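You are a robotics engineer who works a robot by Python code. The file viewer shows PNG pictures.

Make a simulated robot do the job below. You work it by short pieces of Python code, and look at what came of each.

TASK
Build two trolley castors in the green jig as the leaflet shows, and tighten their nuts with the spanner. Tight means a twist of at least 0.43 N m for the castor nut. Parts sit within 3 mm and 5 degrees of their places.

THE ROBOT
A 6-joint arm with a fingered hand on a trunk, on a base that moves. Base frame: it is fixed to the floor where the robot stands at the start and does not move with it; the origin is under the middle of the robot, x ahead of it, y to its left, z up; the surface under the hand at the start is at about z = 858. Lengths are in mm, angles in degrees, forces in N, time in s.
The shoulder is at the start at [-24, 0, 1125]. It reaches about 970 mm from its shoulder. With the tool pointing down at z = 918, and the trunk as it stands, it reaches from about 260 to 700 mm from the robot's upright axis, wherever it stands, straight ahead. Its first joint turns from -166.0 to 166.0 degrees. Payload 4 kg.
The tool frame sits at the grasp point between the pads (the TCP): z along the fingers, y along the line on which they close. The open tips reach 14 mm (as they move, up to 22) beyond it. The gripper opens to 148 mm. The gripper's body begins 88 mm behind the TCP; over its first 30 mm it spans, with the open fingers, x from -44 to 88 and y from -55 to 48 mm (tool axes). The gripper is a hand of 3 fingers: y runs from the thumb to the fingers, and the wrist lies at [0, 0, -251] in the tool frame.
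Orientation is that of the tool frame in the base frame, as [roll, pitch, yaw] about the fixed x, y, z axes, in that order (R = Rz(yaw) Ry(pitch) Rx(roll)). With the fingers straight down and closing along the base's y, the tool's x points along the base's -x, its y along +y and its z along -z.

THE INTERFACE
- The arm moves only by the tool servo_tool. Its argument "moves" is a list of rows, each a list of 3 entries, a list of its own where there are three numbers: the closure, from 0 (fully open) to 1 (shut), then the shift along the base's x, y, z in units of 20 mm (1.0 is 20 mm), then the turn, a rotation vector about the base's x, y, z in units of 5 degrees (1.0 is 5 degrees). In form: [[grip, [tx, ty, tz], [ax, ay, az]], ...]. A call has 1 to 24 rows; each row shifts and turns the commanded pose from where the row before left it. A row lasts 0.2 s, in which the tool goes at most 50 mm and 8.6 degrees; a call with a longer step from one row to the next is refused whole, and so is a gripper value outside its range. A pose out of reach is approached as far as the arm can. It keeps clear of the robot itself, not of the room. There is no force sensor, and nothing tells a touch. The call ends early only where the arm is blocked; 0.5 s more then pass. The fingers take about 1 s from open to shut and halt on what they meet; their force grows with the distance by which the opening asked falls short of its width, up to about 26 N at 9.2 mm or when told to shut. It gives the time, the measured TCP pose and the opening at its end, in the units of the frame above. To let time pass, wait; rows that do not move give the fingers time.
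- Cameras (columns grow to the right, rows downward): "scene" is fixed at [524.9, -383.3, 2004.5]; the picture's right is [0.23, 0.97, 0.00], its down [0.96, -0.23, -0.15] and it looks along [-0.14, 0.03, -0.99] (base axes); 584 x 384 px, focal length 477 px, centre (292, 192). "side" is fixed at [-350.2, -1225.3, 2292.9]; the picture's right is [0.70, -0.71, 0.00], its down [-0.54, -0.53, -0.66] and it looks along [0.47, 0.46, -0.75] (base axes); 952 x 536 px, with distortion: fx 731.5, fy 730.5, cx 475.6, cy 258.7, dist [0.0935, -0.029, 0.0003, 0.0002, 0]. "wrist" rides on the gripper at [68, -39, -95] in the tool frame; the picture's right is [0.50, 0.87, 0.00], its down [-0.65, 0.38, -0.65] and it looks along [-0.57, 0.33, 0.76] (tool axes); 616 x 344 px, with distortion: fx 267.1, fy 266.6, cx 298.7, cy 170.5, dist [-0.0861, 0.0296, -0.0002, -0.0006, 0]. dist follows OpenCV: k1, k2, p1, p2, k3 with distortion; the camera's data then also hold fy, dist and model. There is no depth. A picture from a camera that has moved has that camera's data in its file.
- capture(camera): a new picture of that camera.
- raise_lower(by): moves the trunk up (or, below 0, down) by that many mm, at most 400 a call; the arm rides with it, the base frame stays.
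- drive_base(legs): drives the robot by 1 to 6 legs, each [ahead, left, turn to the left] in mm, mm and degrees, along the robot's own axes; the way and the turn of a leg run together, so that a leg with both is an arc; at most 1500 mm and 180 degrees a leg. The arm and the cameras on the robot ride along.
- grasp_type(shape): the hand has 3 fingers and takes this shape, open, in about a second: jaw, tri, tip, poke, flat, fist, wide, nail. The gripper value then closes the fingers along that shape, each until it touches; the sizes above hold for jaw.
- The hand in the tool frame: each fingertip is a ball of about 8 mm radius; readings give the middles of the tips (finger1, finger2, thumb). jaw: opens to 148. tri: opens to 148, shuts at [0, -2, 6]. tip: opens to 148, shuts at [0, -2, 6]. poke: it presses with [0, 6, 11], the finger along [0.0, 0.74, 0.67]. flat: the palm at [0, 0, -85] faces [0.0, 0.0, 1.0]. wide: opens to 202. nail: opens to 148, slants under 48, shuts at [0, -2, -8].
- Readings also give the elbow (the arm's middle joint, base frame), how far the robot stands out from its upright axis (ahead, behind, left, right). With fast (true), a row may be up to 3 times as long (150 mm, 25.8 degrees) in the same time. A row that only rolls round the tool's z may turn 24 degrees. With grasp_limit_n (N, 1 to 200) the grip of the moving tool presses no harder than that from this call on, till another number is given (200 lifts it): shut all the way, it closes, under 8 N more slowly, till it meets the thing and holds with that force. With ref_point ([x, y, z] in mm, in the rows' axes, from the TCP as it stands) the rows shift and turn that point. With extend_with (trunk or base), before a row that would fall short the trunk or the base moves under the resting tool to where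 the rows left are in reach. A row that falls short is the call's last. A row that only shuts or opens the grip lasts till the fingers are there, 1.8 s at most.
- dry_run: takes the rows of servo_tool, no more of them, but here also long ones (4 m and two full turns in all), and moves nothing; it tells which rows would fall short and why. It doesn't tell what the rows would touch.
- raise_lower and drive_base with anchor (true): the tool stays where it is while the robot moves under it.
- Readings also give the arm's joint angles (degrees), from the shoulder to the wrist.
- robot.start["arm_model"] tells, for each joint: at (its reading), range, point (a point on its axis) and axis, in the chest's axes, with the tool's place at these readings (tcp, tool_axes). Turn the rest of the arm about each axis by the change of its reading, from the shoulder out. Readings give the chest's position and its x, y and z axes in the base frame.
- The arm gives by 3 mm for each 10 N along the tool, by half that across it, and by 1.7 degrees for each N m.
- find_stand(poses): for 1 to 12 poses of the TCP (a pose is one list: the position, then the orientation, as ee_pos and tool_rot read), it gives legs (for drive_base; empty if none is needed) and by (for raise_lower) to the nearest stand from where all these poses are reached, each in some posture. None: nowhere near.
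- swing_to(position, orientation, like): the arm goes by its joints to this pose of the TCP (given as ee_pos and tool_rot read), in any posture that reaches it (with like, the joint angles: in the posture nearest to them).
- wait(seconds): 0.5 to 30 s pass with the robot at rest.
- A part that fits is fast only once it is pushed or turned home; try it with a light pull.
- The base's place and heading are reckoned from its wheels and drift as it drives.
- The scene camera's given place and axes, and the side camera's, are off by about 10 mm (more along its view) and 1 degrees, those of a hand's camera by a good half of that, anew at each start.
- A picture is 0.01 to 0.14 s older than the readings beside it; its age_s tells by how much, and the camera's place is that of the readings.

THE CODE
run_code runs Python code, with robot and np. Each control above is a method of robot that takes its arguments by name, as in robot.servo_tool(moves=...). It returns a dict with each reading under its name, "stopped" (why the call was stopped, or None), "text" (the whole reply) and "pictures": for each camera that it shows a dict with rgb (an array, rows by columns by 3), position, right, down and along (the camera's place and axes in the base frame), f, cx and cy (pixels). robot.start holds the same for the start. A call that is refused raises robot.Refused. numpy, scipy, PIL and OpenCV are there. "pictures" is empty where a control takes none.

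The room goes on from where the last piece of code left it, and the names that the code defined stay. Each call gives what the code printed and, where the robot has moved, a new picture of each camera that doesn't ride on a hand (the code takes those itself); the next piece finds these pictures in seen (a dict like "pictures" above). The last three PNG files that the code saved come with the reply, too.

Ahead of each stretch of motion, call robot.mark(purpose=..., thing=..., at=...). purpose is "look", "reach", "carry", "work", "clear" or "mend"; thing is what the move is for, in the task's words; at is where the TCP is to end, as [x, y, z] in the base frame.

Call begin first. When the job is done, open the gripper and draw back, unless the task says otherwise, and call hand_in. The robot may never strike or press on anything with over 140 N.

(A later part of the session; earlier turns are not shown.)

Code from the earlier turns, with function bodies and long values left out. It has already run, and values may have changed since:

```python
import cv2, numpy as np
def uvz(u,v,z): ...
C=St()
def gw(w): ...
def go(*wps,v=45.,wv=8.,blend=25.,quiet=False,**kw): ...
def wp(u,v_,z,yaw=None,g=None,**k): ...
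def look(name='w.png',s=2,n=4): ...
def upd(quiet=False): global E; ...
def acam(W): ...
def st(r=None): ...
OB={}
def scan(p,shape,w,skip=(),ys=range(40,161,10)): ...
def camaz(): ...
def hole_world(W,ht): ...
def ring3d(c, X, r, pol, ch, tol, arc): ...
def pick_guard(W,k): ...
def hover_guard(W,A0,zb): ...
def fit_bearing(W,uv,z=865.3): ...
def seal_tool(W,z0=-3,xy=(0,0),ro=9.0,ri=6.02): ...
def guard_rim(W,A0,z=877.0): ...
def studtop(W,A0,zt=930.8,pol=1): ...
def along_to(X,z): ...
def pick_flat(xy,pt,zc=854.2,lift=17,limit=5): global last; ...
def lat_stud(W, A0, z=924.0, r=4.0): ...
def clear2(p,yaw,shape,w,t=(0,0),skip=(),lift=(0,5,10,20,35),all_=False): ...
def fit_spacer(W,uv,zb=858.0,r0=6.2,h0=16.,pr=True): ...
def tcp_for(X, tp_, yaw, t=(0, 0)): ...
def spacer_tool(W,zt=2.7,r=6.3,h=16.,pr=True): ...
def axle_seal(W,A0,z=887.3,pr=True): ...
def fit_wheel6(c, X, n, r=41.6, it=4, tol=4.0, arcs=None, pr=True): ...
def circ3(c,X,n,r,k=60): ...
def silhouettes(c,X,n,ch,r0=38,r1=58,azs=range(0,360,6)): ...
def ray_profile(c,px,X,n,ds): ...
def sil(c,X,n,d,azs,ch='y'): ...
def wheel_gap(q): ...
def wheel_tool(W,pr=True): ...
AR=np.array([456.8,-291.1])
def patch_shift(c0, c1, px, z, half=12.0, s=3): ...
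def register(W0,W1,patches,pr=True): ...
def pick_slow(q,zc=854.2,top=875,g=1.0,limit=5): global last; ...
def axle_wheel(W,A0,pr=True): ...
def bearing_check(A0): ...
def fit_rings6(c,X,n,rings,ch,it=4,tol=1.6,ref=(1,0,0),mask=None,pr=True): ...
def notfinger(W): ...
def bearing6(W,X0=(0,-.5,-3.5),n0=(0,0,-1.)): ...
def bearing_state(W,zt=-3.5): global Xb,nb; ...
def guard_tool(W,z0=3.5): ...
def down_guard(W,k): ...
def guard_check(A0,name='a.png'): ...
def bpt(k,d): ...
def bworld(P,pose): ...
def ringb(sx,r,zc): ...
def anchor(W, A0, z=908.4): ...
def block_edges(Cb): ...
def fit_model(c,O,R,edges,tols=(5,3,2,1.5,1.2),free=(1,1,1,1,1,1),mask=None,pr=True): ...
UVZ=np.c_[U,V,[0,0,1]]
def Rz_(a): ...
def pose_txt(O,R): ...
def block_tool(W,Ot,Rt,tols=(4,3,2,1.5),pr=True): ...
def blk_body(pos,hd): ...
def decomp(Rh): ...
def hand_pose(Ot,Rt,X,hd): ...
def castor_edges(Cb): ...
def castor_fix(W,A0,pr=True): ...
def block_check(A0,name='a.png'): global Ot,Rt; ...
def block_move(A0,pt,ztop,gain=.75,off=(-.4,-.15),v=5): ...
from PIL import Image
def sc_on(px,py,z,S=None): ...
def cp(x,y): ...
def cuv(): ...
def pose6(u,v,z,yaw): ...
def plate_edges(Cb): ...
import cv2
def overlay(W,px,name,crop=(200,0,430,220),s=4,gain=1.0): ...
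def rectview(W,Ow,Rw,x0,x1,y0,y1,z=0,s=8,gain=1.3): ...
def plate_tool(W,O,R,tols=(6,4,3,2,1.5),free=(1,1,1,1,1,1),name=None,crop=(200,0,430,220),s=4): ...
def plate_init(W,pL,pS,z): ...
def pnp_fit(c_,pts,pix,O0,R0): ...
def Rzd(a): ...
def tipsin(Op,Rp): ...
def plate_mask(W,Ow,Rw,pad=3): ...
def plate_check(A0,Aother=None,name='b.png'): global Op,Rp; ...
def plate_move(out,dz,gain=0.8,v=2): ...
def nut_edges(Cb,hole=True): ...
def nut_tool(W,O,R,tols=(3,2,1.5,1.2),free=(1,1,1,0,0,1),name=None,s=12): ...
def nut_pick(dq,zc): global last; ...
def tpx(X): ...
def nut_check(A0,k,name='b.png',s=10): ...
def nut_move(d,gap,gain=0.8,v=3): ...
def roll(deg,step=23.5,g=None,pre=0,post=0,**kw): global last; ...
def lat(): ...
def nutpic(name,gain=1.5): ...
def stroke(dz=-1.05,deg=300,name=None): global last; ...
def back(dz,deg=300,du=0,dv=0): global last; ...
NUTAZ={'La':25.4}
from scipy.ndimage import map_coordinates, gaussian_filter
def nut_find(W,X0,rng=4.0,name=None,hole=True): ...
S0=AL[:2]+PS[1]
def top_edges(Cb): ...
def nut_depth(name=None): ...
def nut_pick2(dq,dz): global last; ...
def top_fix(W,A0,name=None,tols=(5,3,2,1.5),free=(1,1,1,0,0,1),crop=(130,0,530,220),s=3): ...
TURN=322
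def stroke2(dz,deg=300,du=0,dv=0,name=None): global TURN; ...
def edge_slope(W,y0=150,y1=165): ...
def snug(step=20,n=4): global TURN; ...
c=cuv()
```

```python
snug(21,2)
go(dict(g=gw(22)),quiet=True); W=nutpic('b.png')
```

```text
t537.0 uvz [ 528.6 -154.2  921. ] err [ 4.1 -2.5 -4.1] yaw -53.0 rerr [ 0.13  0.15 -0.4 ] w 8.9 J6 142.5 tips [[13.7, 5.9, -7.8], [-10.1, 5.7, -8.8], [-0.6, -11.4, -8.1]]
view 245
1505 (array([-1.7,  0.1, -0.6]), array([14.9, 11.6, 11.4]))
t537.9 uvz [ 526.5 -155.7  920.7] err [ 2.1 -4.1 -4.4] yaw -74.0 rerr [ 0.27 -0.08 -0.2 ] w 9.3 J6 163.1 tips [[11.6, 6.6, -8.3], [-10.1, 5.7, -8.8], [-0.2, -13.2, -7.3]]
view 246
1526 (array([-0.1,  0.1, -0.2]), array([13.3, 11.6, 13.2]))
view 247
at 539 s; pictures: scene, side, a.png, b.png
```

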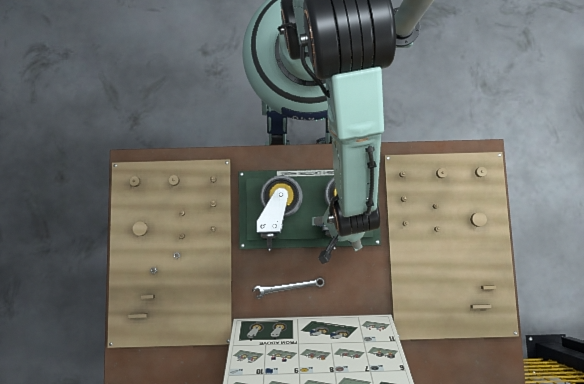

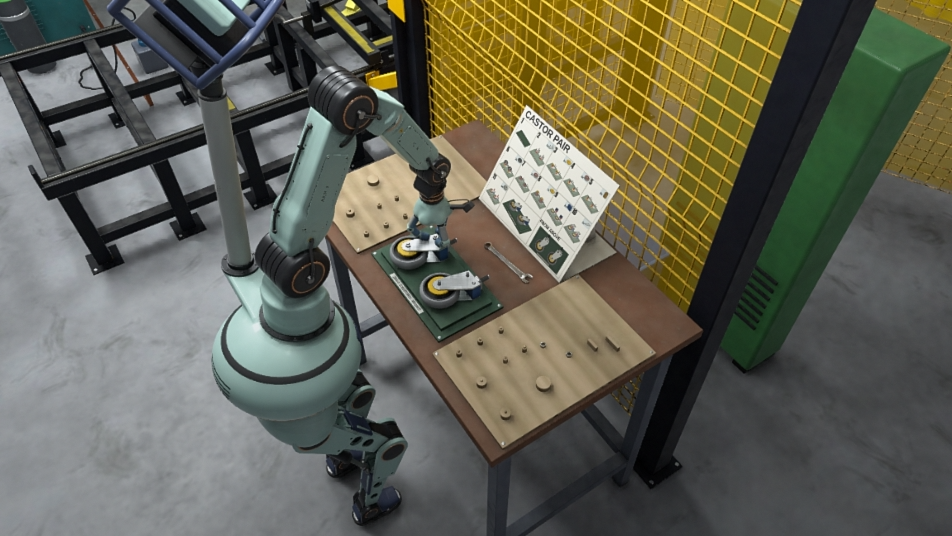

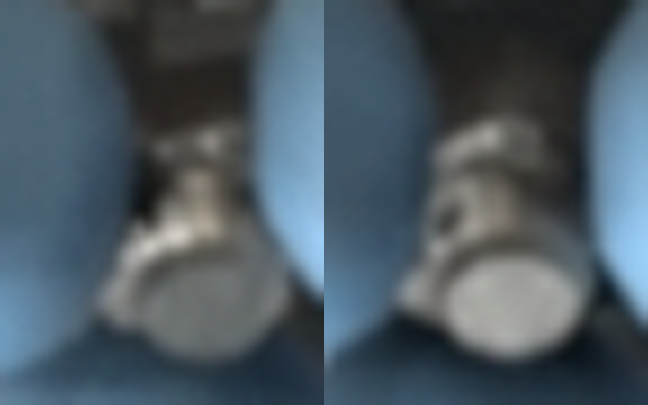

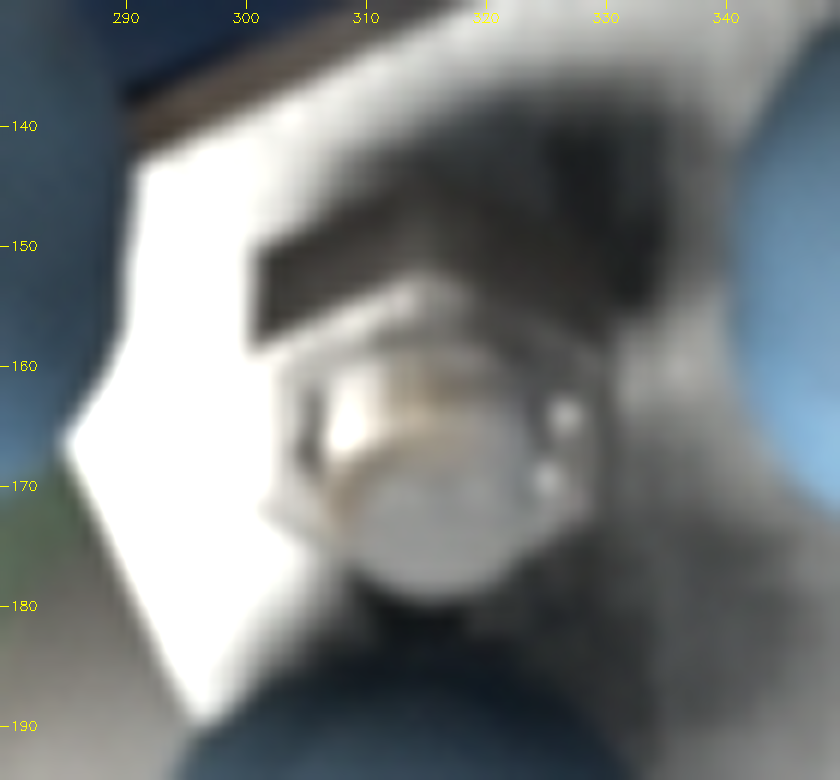

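```python
OB['Ll']=('c',S0[0],S0[1],7.5,850,931); NUTAZ['Ll']=57.8
print(scan((587,-543,857),'nail',24,skip=('nR1',),ys=range(120,200,10)))
c=cuv()
robot.mark(purpose="reach",thing="nut",at=list(uvz(587,-543,860)))
go(wp(c[0],c[1],960,C.yaw,gw(24),v=12,b=12),wp(578,-490,955,150,gw(24),b=30),wp(585,-541,912,170,gw(24),b=12),wp(585,-541,887,170,gw(23),v=10),v=28,wv=18,fast=True)
last=robot.wait(seconds=0.5); upd()
W=look(None); X,dy,d=nut_find(W,(587,-543,864.5),6,'b.png')
```

```text
(587, -543, 857) [(120, 24.6, 'nR2'), (130, 21.6, 'peg9'), (140, 15.8, 'peg9'), (150, 9.0, 'peg9'), (160, 1.9, 'peg9'), (170, -4.6, 'peg9'), (180, -10.5, 'pin9'), (190, -6.1, 'peg9')]
None
t543.7 uvz [ 586.9 -543.6  885. ] err [ 1.9 -2.6 -2. ] yaw 170.0 rerr [ 0.01 -0.2  -0.2 ] w 22.5 J6 -134.1 tips [[17.3, 9.6, -8.6], [-17.3, 8.9, -8.3], [0.4, -18.6, -7.7]]
true [ 586.61 -543.1   885.13] E [ 1.61 -2.1  -1.87] cam-ee [-0.7  0.7  0.1] rot [-0.11 -0.21 -0.3 ]
view 248
nut [ 587.31 -543.23] flat az 28.9 turn by -2.8 score 23.7 d [  0.7   -0.14 -20.63]
at 544 s; pictures: scene, side, b.png
```

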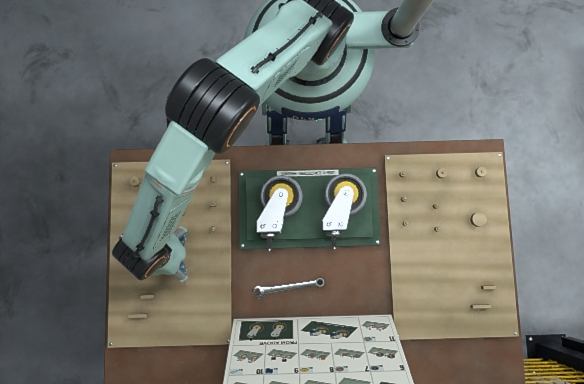

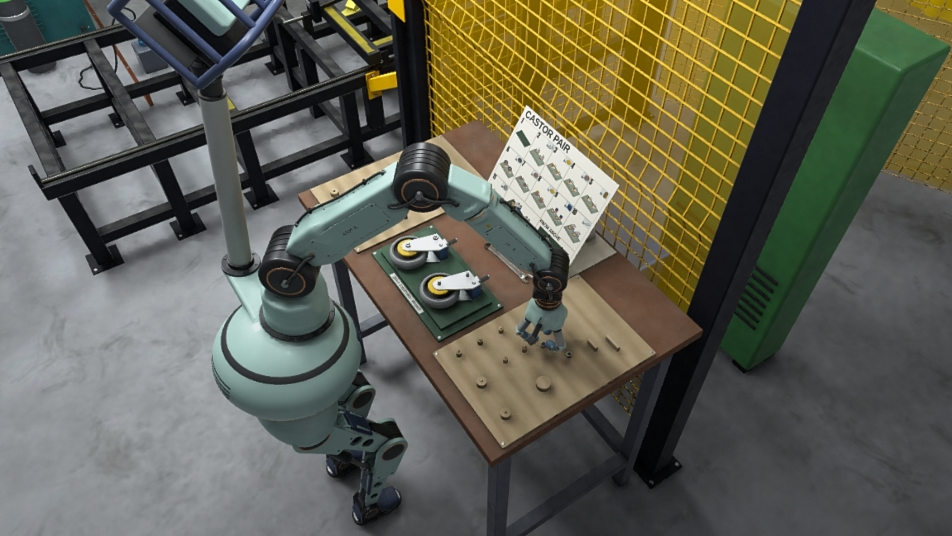

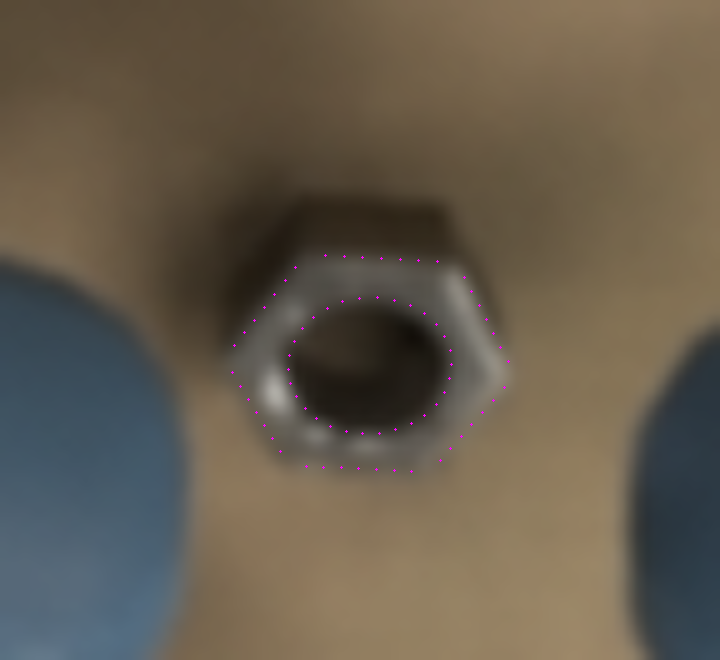

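```python
print(clear2((587.3,-543.2,860),159.5,'nail',22,skip=('nR1',)))
c=cuv()
go(wp(c[0]+d[0],c[1]+d[1],c[2]-6,159.5,gw(23),b=3),wp(c[0]+d[0],c[1]+d[1],c[2]+d[2]-3.5,159.5,gw(22),v=4),v=6)
last=robot.wait(seconds=0.5); upd()
W=look(None); X,dy,d=nut_find(W,X,2.4,'b.png')
c_,p_,R_=acam(W)
r=nut_tool(W,R_.T@(uvz(*X)-p_),R_.T@UVZ@Rzd(C.yaw-18.25+dy),tols=(2,1.5,1.2))
```

```text
(3.2, 'peg9')
t545.7 uvz [ 588.4 -542.4  859.2] err [ 2.7 -1.3 -3.7] yaw 159.5 rerr [-0.16 -0.38 -0.1 ] w 22.5 J6 -123.7 tips [[17.3, 9.6, -8.6], [-17.3, 8.9, -8.3], [0.4, -18.6, -7.7]]
true [ 588.52 -542.23  858.29] E [ 2.82 -1.1  -4.58] cam-ee [ 0.5  0.1 -1.4] rot [-0.17 -0.28 -0.03]
view 249
nut [ 587.64 -543.35] flat az 26.9 turn by 5.6 score 28.8 d [-0.88 -1.12  6.21]
res 0.24 60 / 72
nut in tool [-0.36 -0.65 -4.88] | at [ 588.75 -542.91  863.17] flat az 28.5 finger-flat -7.3 tilt [ 0. -0.]
at 546 s; pictures: scene, side, b.png
```

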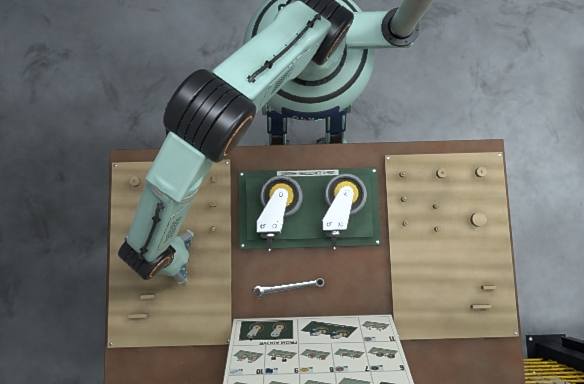

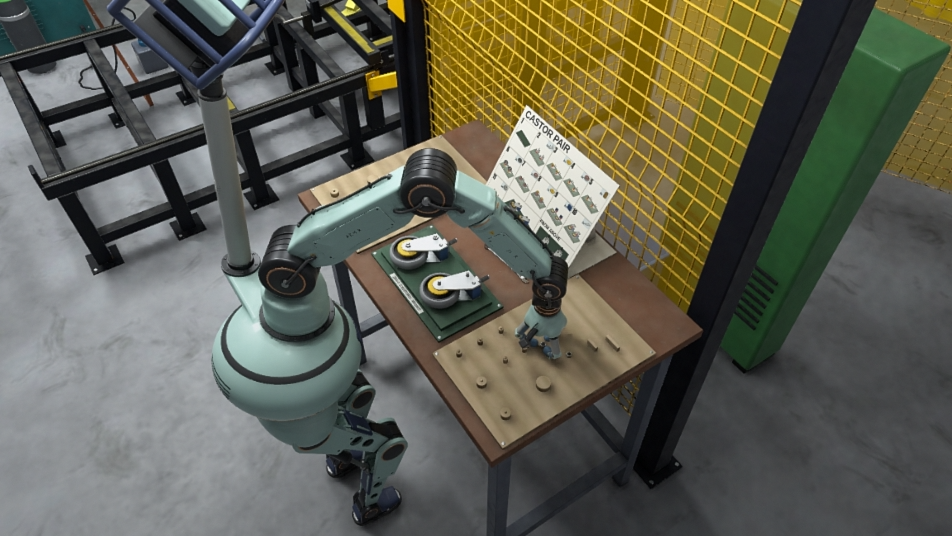

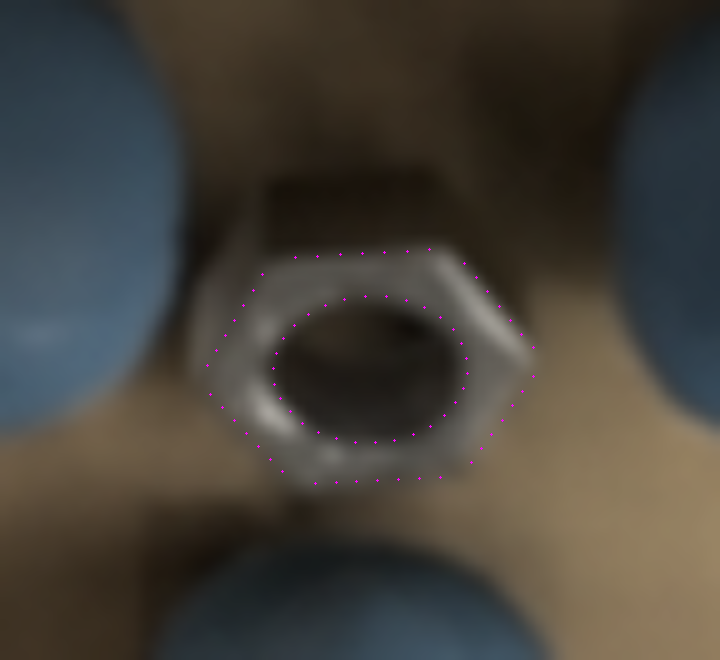

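```python
nut_pick2((-0.3,-0.7),0.6)
```

```text
t546.5 uvz [ 588.3 -542.3  859.1] err [ 2.9 -0.4 -4.4] yaw 159.5 rerr [-0.16 -0.38 -0.1 ] w 22.5 J6 -123.7 tips [[17.3, 9.6, -8.6], [-17.3, 8.9, -8.3], [0.4, -18.6, -7.7]]
t547.8 uvz [ 588.9 -543.4  859.8] err [ 3.5 -1.5 -3.7] yaw 159.5 rerr [-0.16 -0.38 -0.1 ] w 9.5 J6 -123.7 tips [[11.2, 6.2, -9.3], [-10.0, 6.0, -7.8], [0.5, -12.3, -8.8]]
t548.3 uvz [ 588.9 -543.4  860. ] err [ 3.5 -1.5 -3.5] yaw 159.5 rerr [-0.16 -0.38 -0.1 ] w 9.1 J6 -123.7 tips [[10.1, 6.2, -8.8], [-10.0, 6.0, -7.8], [0.5, -12.3, -8.8]]
view 250
profile [11, 11, 11, 10, 10, 10, 10, 10, 10, 11, 11, 10, 10, 11, 12, 13, 17, 34, 53, 52, 43, 36, 30, 26, 26, 26, 27, 28, 25, 22, 23, 25, 27, 29, 31, 35, 55, 70, 51, 33, 30, 31, 35, 44] w 9.1
t550.1 uvz [ 586.8 -543.7  874.7] err [ 1.4 -1.9 -2.8] yaw 159.5 rerr [-0.16 -0.38 -0.1 ] w 8.4 J6 -123.8 tips [[10.2, 5.6, -8.3], [-9.8, 4.0, -8.1], [-0.2, -12.3, -7.8]]
view 251
profile [62, 63, 64, 66, 67, 66, 65, 60, 48, 41, 40, 40, 41, 40, 39, 40, 48, 52, 44, 49, 75, 97, 102, 101, 102, 94, 70, 40, 28, 26, 26, 26, 24, 26, 43, 64, 62, 38, 23, 25, 28, 33, 39, 45] w 8.4
at 550 s; pictures: scene, side, a.png, b.png
```

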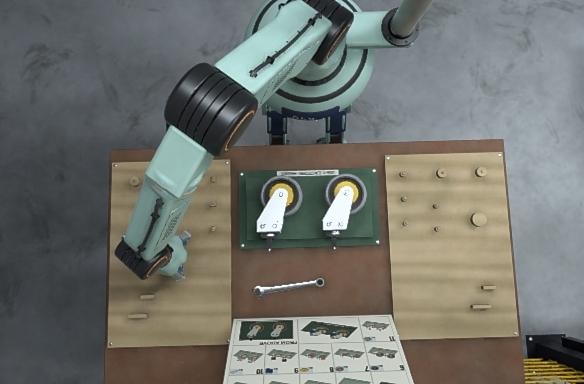

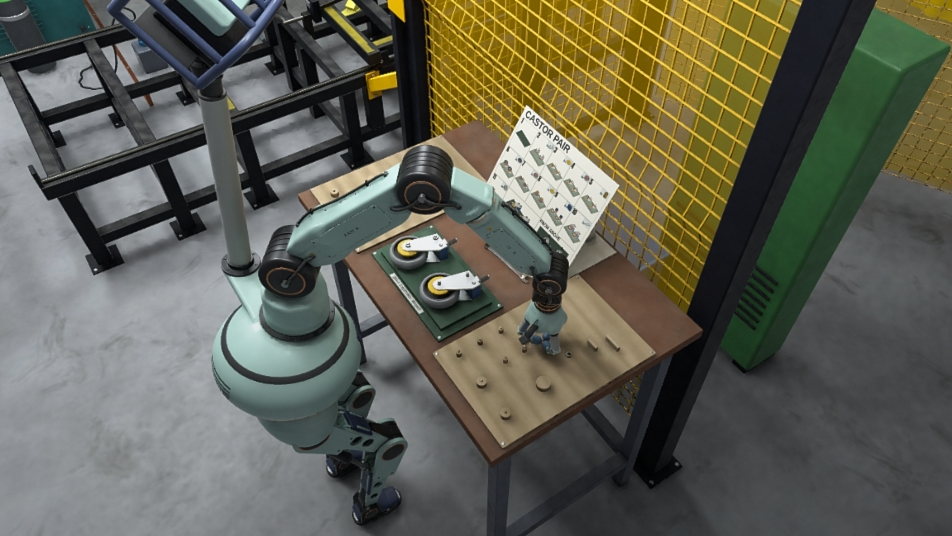

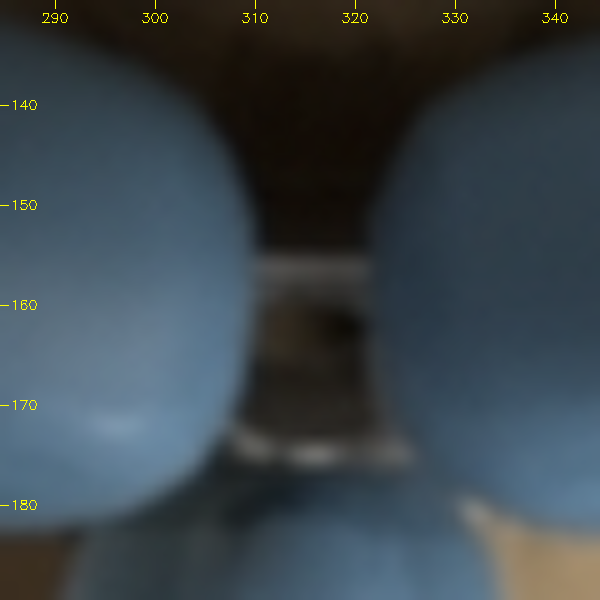

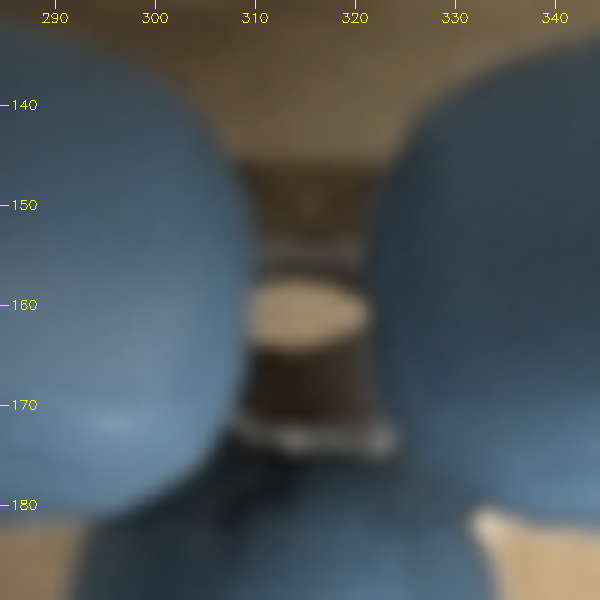

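```python
OB.pop('nR1',None)
On=np.array([-0.2,-0.3,-3.3]); c=cuv(); S0=np.array(AR[:2])
robot.mark(purpose="carry",thing="nut",at=list(uvz(S0[0],S0[1],928)))
go(wp(c[0]-2,c[1]+3,905,C.yaw,1.0,v=10,b=12),wp(520,-430,958,195,1.0,v=26,b=30),wp(S0[0]+4,S0[1]-10,957,220,1.0,v=24,b=8),wp(S0[0]-2.2,S0[1]+2.0,945,220,1.0,v=5),v=25,wv=8)
last=robot.wait(seconds=0.5); st()
W,d=nut_check(AR,0); Ow,Rw=top_fix(W,AR,'a.png')
```

```text
t553.8 uvz [ 456.5 -292.7  941.9] err [ 1.9 -3.6 -3.1] yaw 220.0 rerr [-0.26 -0.17 -0.1 ] w 8.3 J6 -159.8 tips [[11.0, 4.3, -8.9], [-10.1, 6.0, -8.1], [-0.2, -12.3, -7.8]]
t554.3 uvz [ 456.5 -292.8  942. ] err [ 1.9 -3.7 -3. ] yaw 220.0 rerr [-0.26 -0.17 -0.1 ] w 8.3 J6 -160.0 tips [[11.0, 4.3, -8.9], [-10.1, 6.0, -8.1], [-0.2, -12.3, -7.8]]
view 252
res 0.32 89 / 220
plate off [ 0.25  0.52 -0.84] hd 0.24
nut-stud [ 0.22 -1.76  8.15] E [ 2.3 -3.2 -3.8]
res 0.32 89 / 220
plate off [ 0.25  0.52 -0.84] hd 0.24
at 554 s; pictures: scene, side, b.png, a.png
```

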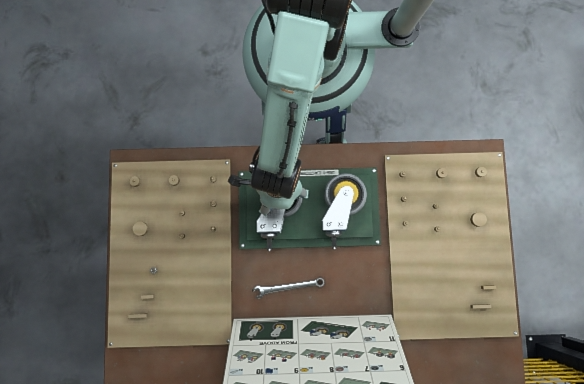

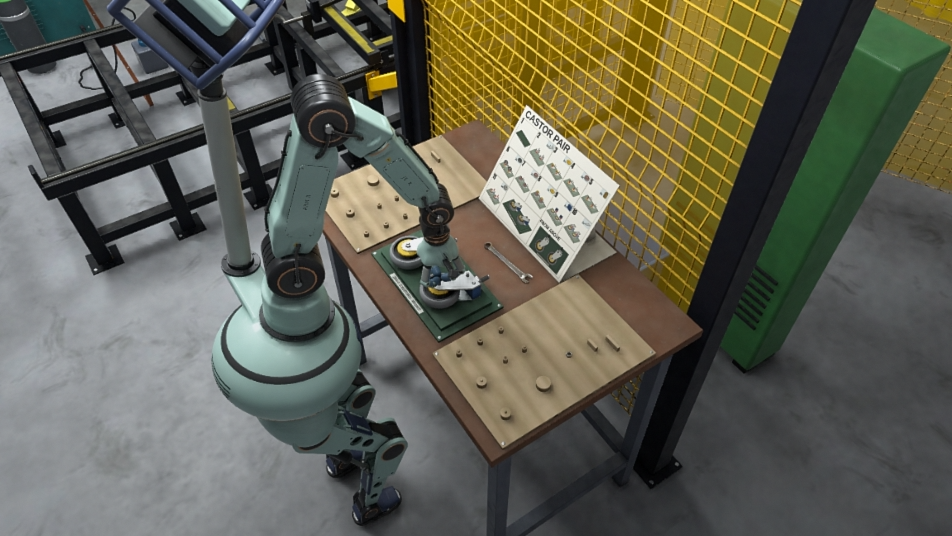

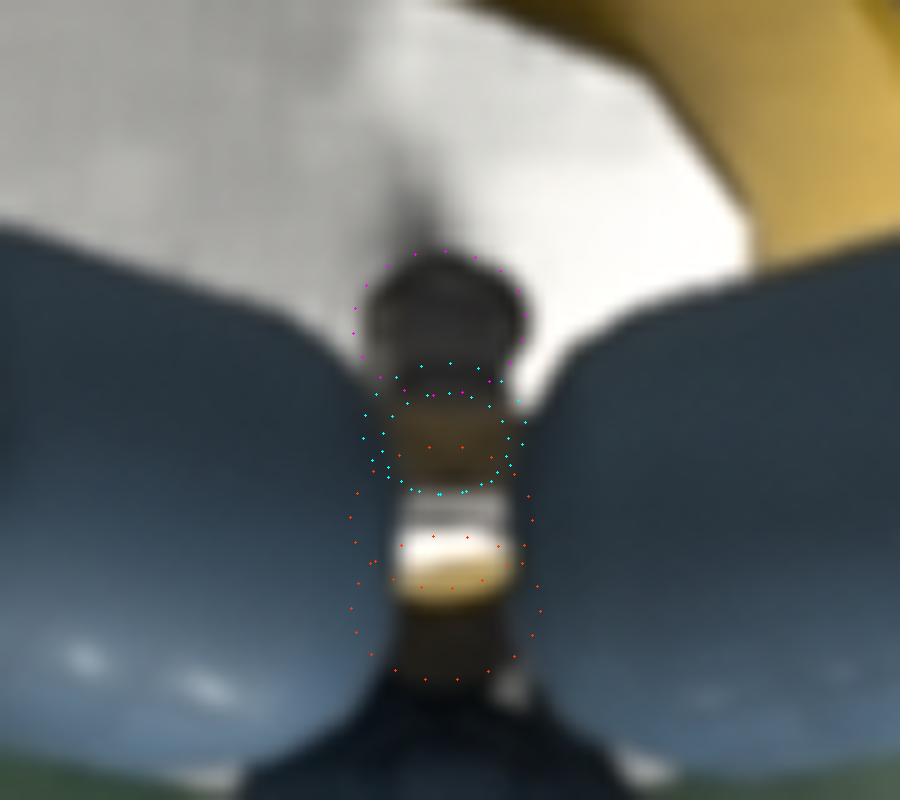

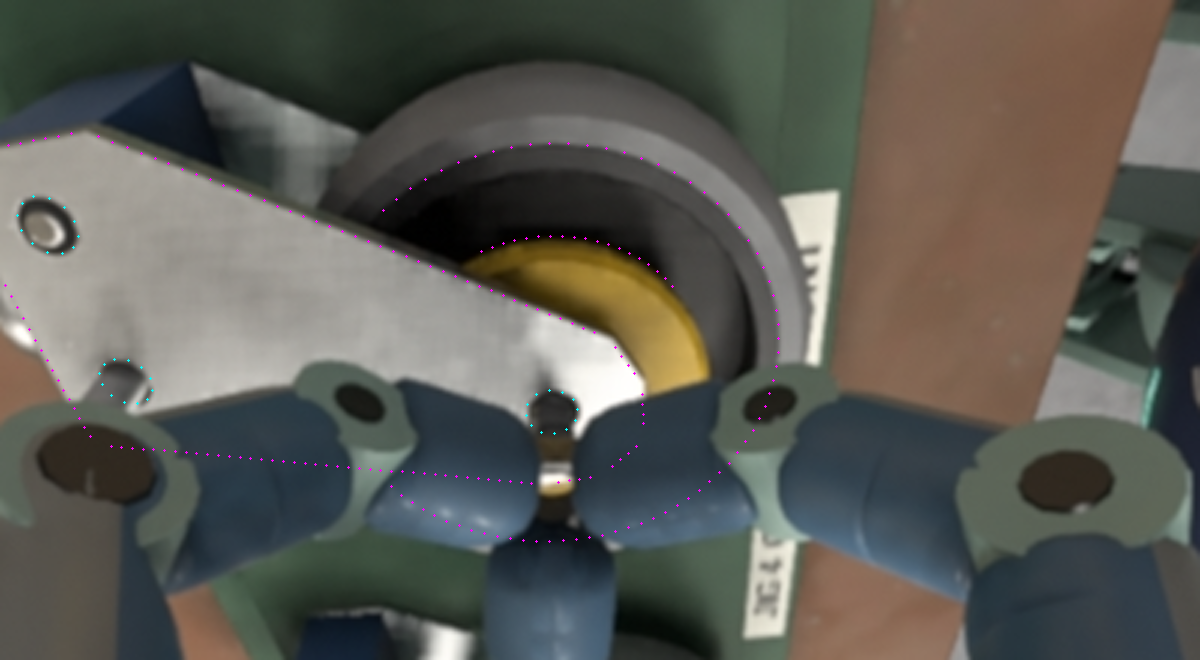

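```python
def bias():
    a=np.radians(C.yaw+41.75); return 0.6*np.array([np.cos(a),np.sin(a),0])
def nut_seat(A0,k,d):
    nut_move(d-bias(),2.8,gain=0.8,v=2)
    W,d=nut_check(A0,k,'a.png'); e=d-bias()
    if np.hypot(*e[:2])<1.4:
        nut_move(e,d[2]-1,gain=0.6,v=1)
        c=cuv(); go(wp(c[0],c[1],c[2]-(d[2]-1)-5.5,C.yaw,C.g),v=1.8)
        W,d=nut_check(A0,k,'b.png')
    return W,d
W,d=nut_seat(AR,0,d)
```

```text
t555.3 uvz [ 455.7 -290.6  934.2] err [ 1.4 -2.4 -5.5] yaw 220.0 rerr [-0.2  -0.09 -0.1 ] w 8.3 J6 -159.8 tips [[11.0, 4.3, -8.9], [-10.1, 6.0, -8.1], [-0.2, -12.3, -7.8]]
view 253
res 0.26 84 / 220
plate off [ 0.76  1.13 -2.15] hd 0.04
nut-stud [-0.86 -0.29  2.61] E [ 2.  -2.1 -5.3]
t555.8 uvz [ 457.1 -292.8  934.3] err [ 2.3 -4.5 -4.4] yaw 220.0 rerr [-0.2  -0.09 -0.1 ] w 8.3 J6 -160.0 tips [[11.0, 4.3, -8.9], [-10.1, 6.0, -8.1], [-0.2, -12.3, -7.8]]
t556.8 uvz [ 456.2 -291.4  929.3] err [ 1.4 -3.1 -2.2] yaw 220.0 rerr [-0.26 -0.17 -0.1 ] w 8.4 J6 -160.1 tips [[10.1, 5.1, -8.5], [-10.1, 6.0, -8.1], [-0.2, -12.3, -7.8]]
view 254
res 0.45 66 / 221
plate off [ 0.9   0.29 -0.6 ] hd 0.09
nut-stud [-0.27 -0.1  -4.54] E [ 2.2 -2.5 -2.8]
at 557 s; pictures: scene, side, a.png, b.png
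```

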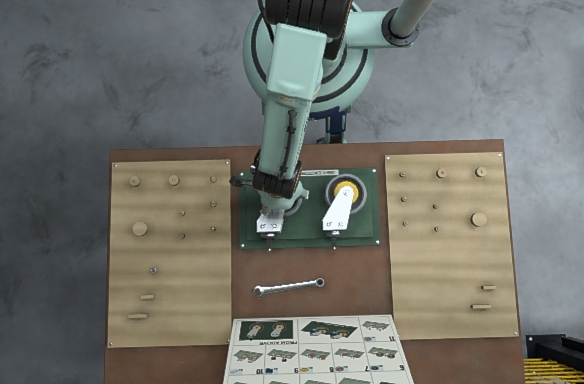

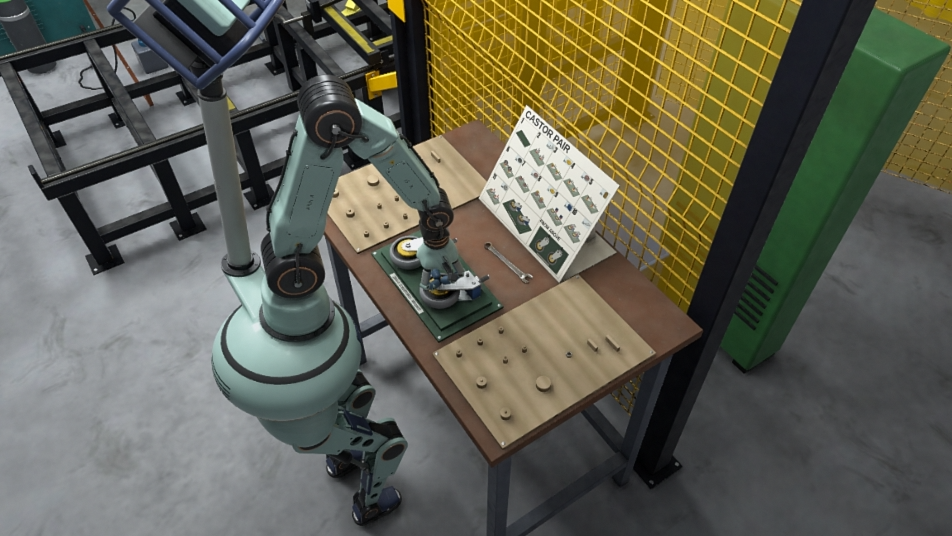

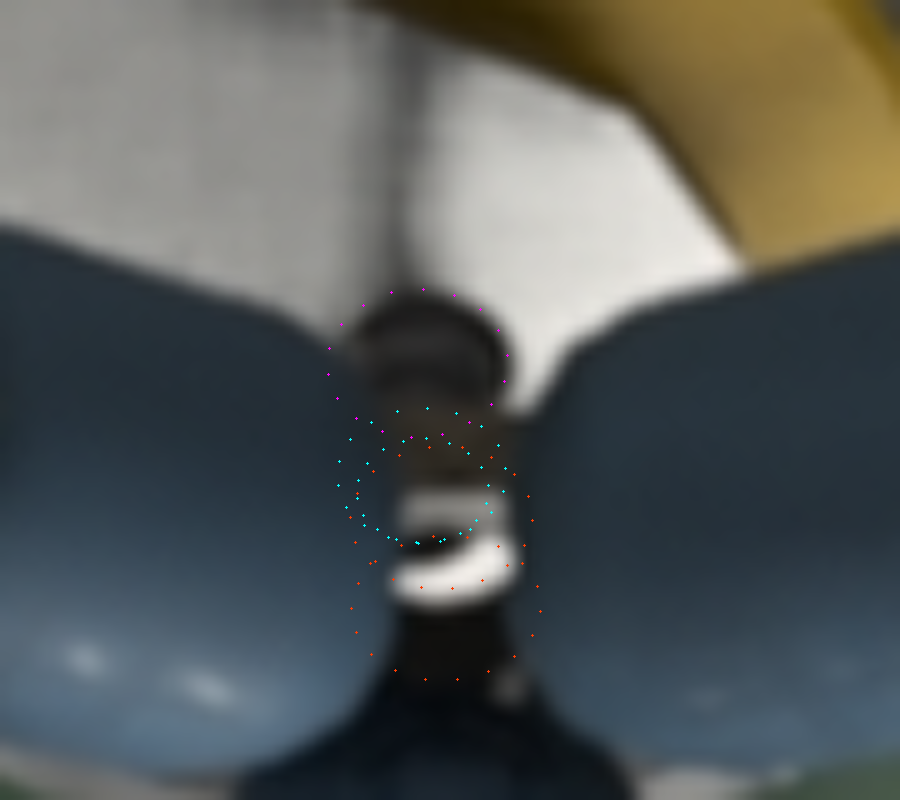

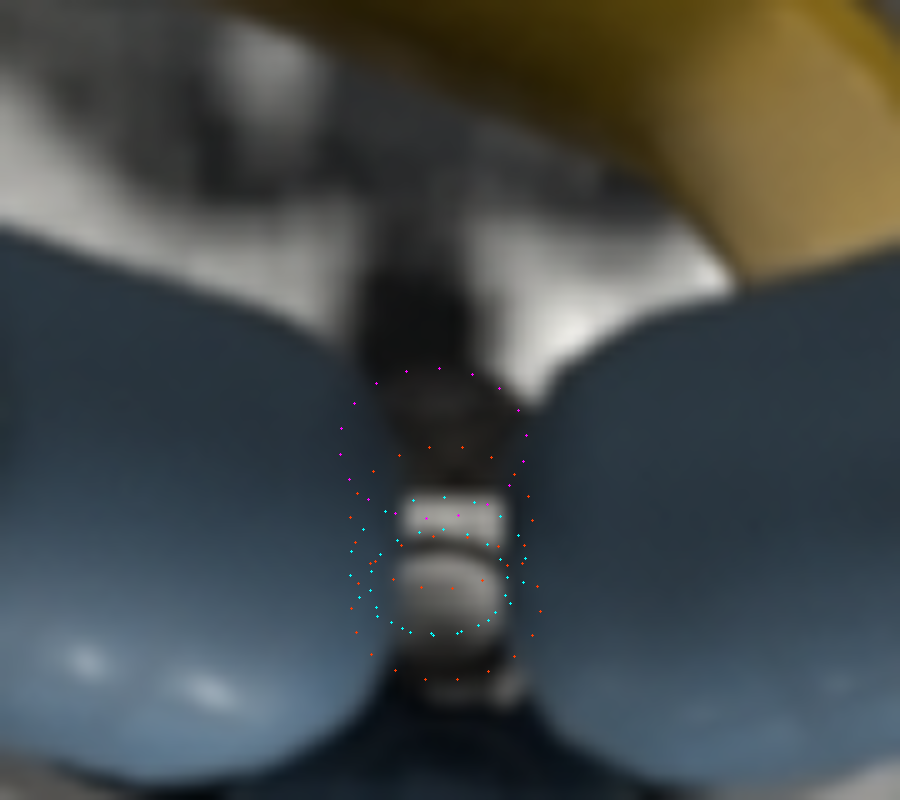

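```python
c=cuv()
robot.mark(purpose="work",thing="nut",at=list(uvz(S0[0],S0[1],922)))
go(wp(c[0]+0.2,c[1],c[2]-1.5,C.yaw,C.g),v=1.5)
roll(-322,step=20); TURN=322
go(dict(g=gw(22)))
W=nutpic('a.png')
```

```text
t557.4 uvz [ 456.2 -291.2  929. ] err [ 1.1 -2.9 -1. ] yaw 220.0 rerr [-0.25 -0.31 -0.1 ] w 9.0 J6 -159.9 tips [[10.1, 5.1, -8.5], [-10.1, 6.0, -8.1], [0.2, -12.4, -8.8]]
t561.2 uvz [ 455.9 -290.6  927.1] err [ 0.9 -2.3 -2.9] yaw -102.0 rerr [-0.  -0.4 -0.1] w 9.6 J6 161.6 tips [[10.7, 6.0, -8.2], [-9.1, 6.1, -8.8], [0.2, -12.4, -8.8]]
t562.1 uvz [ 455.7 -289.9  924.8] err [ 0.7 -1.5 -5.2] yaw -102.0 rerr [-0.  -0.3 -0.1] w 20.5 J6 161.6 tips [[16.2, 8.8, -7.9], [-16.5, 9.4, -7.6], [0.3, -19.0, -7.7]]
view 255
at 562 s; pictures: scene, side, a.png
```

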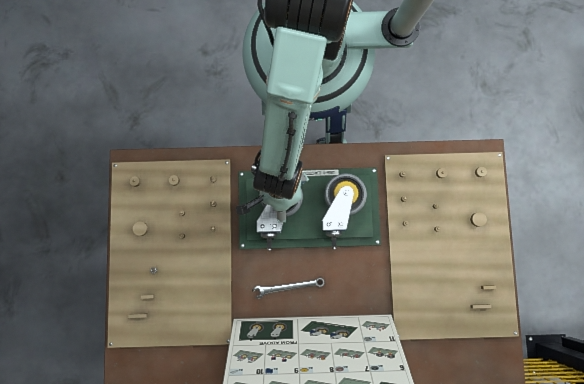

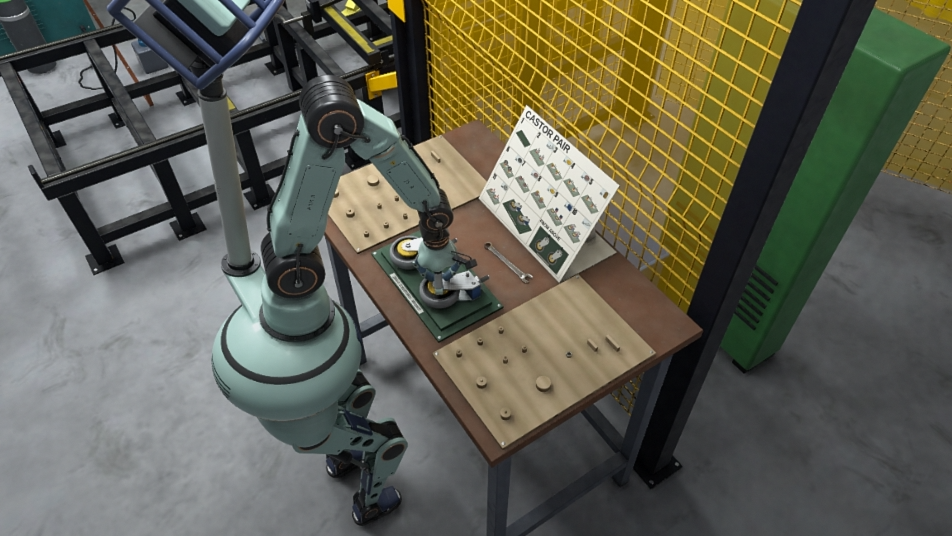

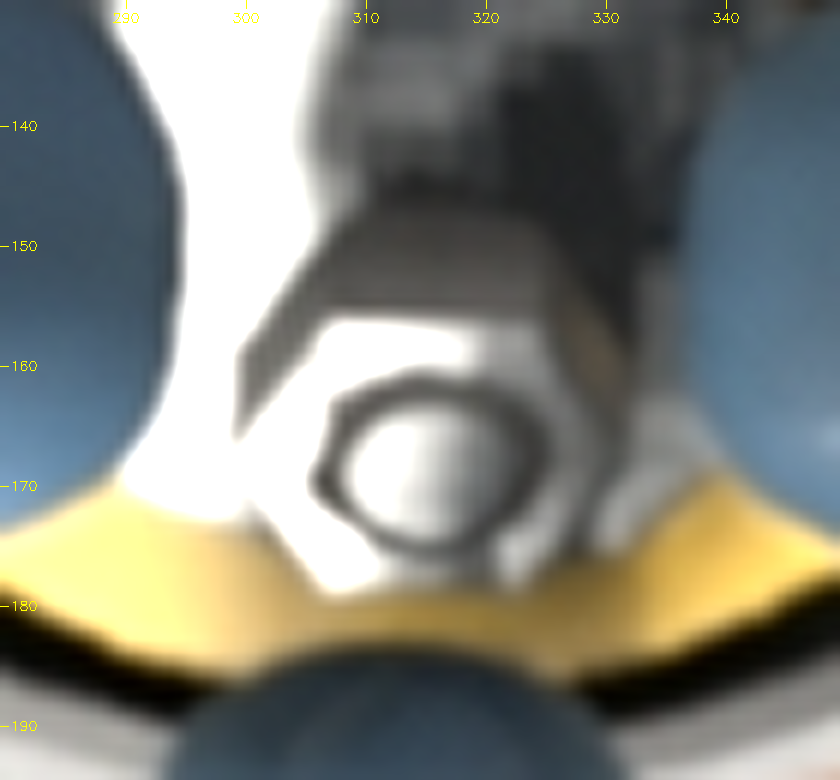

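```python
stroke2(-0.8,du=0.3,dv=-0.3); stroke2(-1.1); stroke2(-1.1,name='a.png'); W=stroke2(-0.8,deg=270,name='b.png')
```

```text
t569.3 uvz [ 456.2 -291.2  925.2] err [ 0.8 -2.6 -4. ] yaw -102.0 rerr [ 0.1 -0.2 -0.4] w 9.6 J6 161.4 tips [[10.9, 6.2, -9.3], [-10.9, 5.8, -8.3], [-0.1, -12.2, -9.5]]
closed [12.5 12.3 12. ] end (array([-0.1,  0.4, -0.1]), array([12.5, 12.3, 12.2])) 622
t577.6 uvz [ 455.1 -292.   924.4] err [-0.2 -3.4 -3.7] yaw -102.0 rerr [-0.  -0.1 -0.3] w 10.1 J6 161.8 tips [[10.2, 5.7, -9.5], [-11.6, 5.5, -9.5], [0.3, -13.7, -9.7]]
closed [12.7 12.  13.7] end (array([-0.2,  1. ,  0.3]), array([11.7, 12.8, 13.7])) 922
t586.1 uvz [ 457.5 -291.3  921.1] err [ 2.2 -2.7 -5.9] yaw -102.0 rerr [ 0.4 -0.3 -0.2] w 8.2 J6 160.2 tips [[10.6, 6.4, -7.0], [-10.5, 6.2, -8.8], [0.5, -12.2, -7.9]]
closed [12.4 12.2 11.9] end (array([ 0.2, -0.1,  0.5]), array([12.4, 12.2, 12.2])) 1222
view 256
t594.0 uvz [ 455.8 -291.5  923. ] err [ 0.5 -2.8 -3.2] yaw -72.0 rerr [ 0.22  0.01 -0.5 ] w 11.1 J6 131.3 tips [[11.0, 5.6, -9.1], [-9.8, 7.7, -8.6], [-0.2, -13.1, -8.9]]
closed [12.6 11.8 13. ] end (array([-0.7, -1.8, -0.2]), array([12.3, 12.5, 13.1])) 1492
view 257
at 595 s; pictures: scene, side, a.png, b.png
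```

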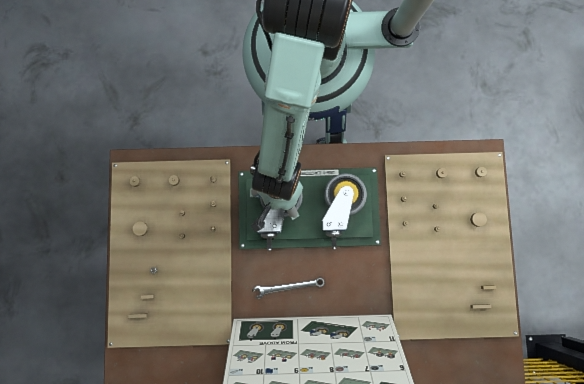

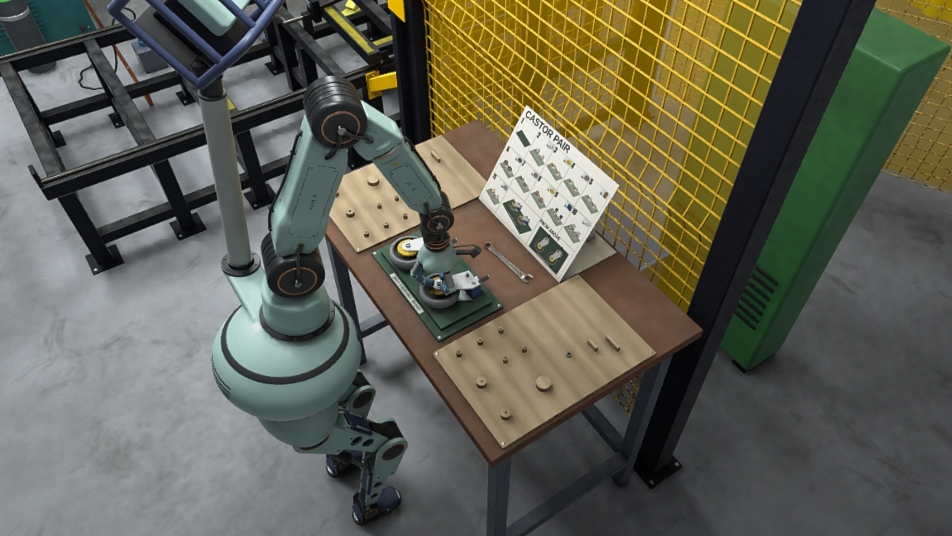

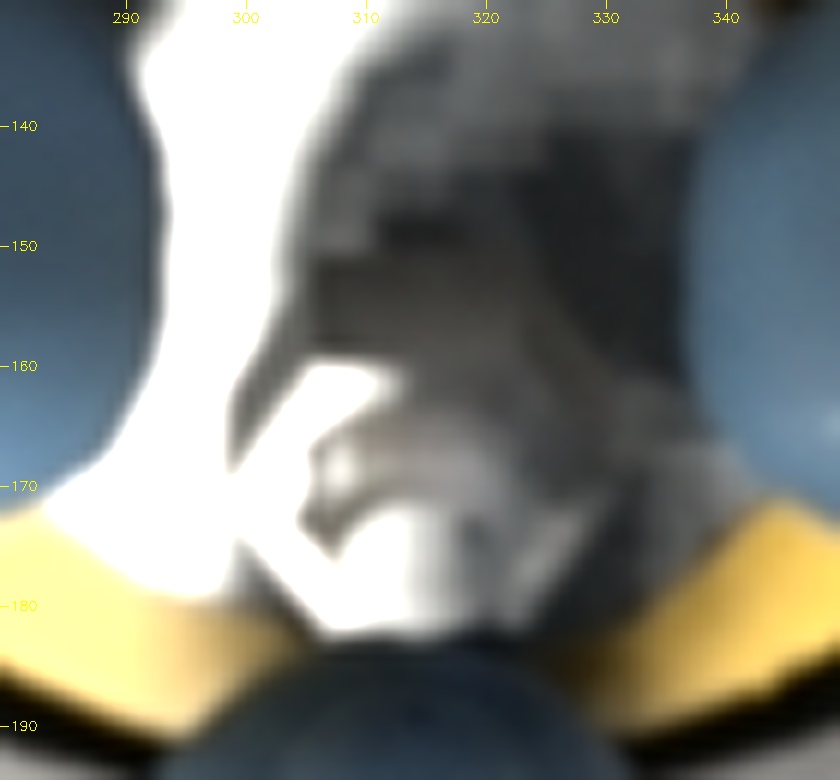

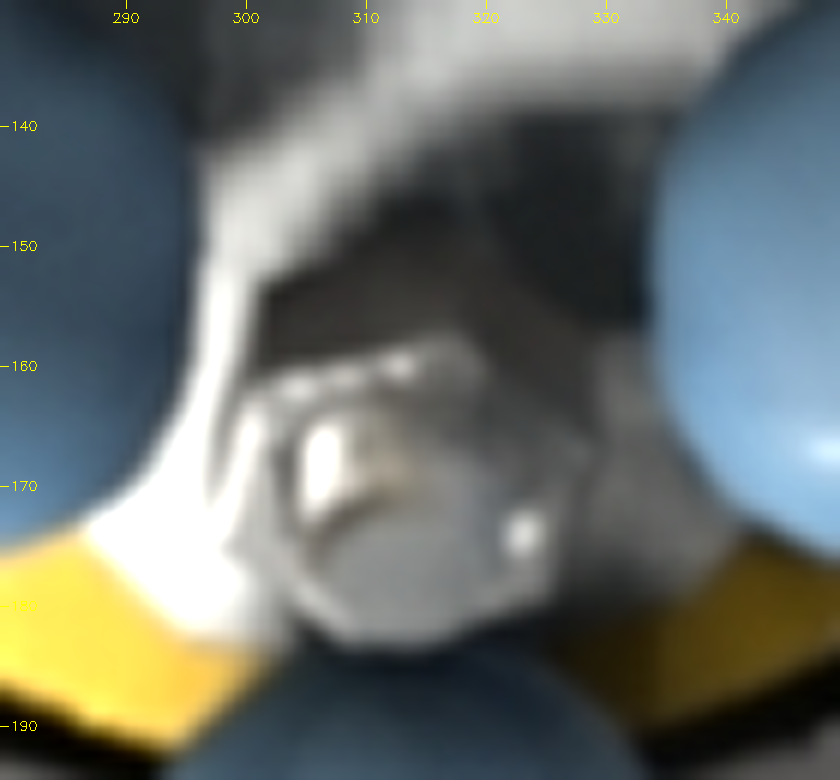

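```python
OB['Ra']=('c',AR[0],AR[1],7.5,850,931); NUTAZ['Ra']=47.3
print(scan((622,-597,860),'nail',23,skip=('nR2',),ys=range(110,200,10)))
c=cuv()
robot.mark(purpose="reach",thing="nut",at=list(uvz(622,-597,860)))
go(wp(c[0],c[1],960,C.yaw,gw(24),v=12,b=12),wp(595,-545,955,145,gw(24),b=30),wp(620,-595,912,165,gw(24),b=12),wp(620,-595,887,165,gw(23),v=10),v=28,wv=18,fast=True)
last=robot.wait(seconds=0.5); upd()
W=look(None); X,dy,d=nut_find(W,(622,-597,864.5),6,'b.png')
```

```text
(622, -597, 860) [(110, 8.2, 'barR1'), (120, 5.5, 'barR1'), (130, 4.1, 'barR1'), (140, 3.7, 'barR1'), (150, 6.5, 'barR1'), (160, 12.5, 'barR1'), (170, 19.4, 'barR1'), (180, 26.3, 'barR1'), (190, 31.8, 'barR1')]
None
t599.3 uvz [ 620.4 -598.8  882.2] err [ 0.4 -3.8 -4.8] yaw 165.0 rerr [-0.1   0.01 -0.  ] w 23.2 J6 -129.8 tips [[17.4, 10.3, -8.0], [-17.3, 9.9, -8.1], [-0.5, -20.3, -8.0]]
true [ 621.23 -597.68  882.15] E [ 1.23 -2.68 -4.85] cam-ee [ 2.3  1.8 -0.5] rot [-0.25  0.11 -0.1 ]
view 258
nut [ 621.56 -598.77] flat az 58.0 turn by -28.8 score 16.4 d [  0.33  -1.1  -17.65]
at 600 s; pictures: scene, side, b.png
```

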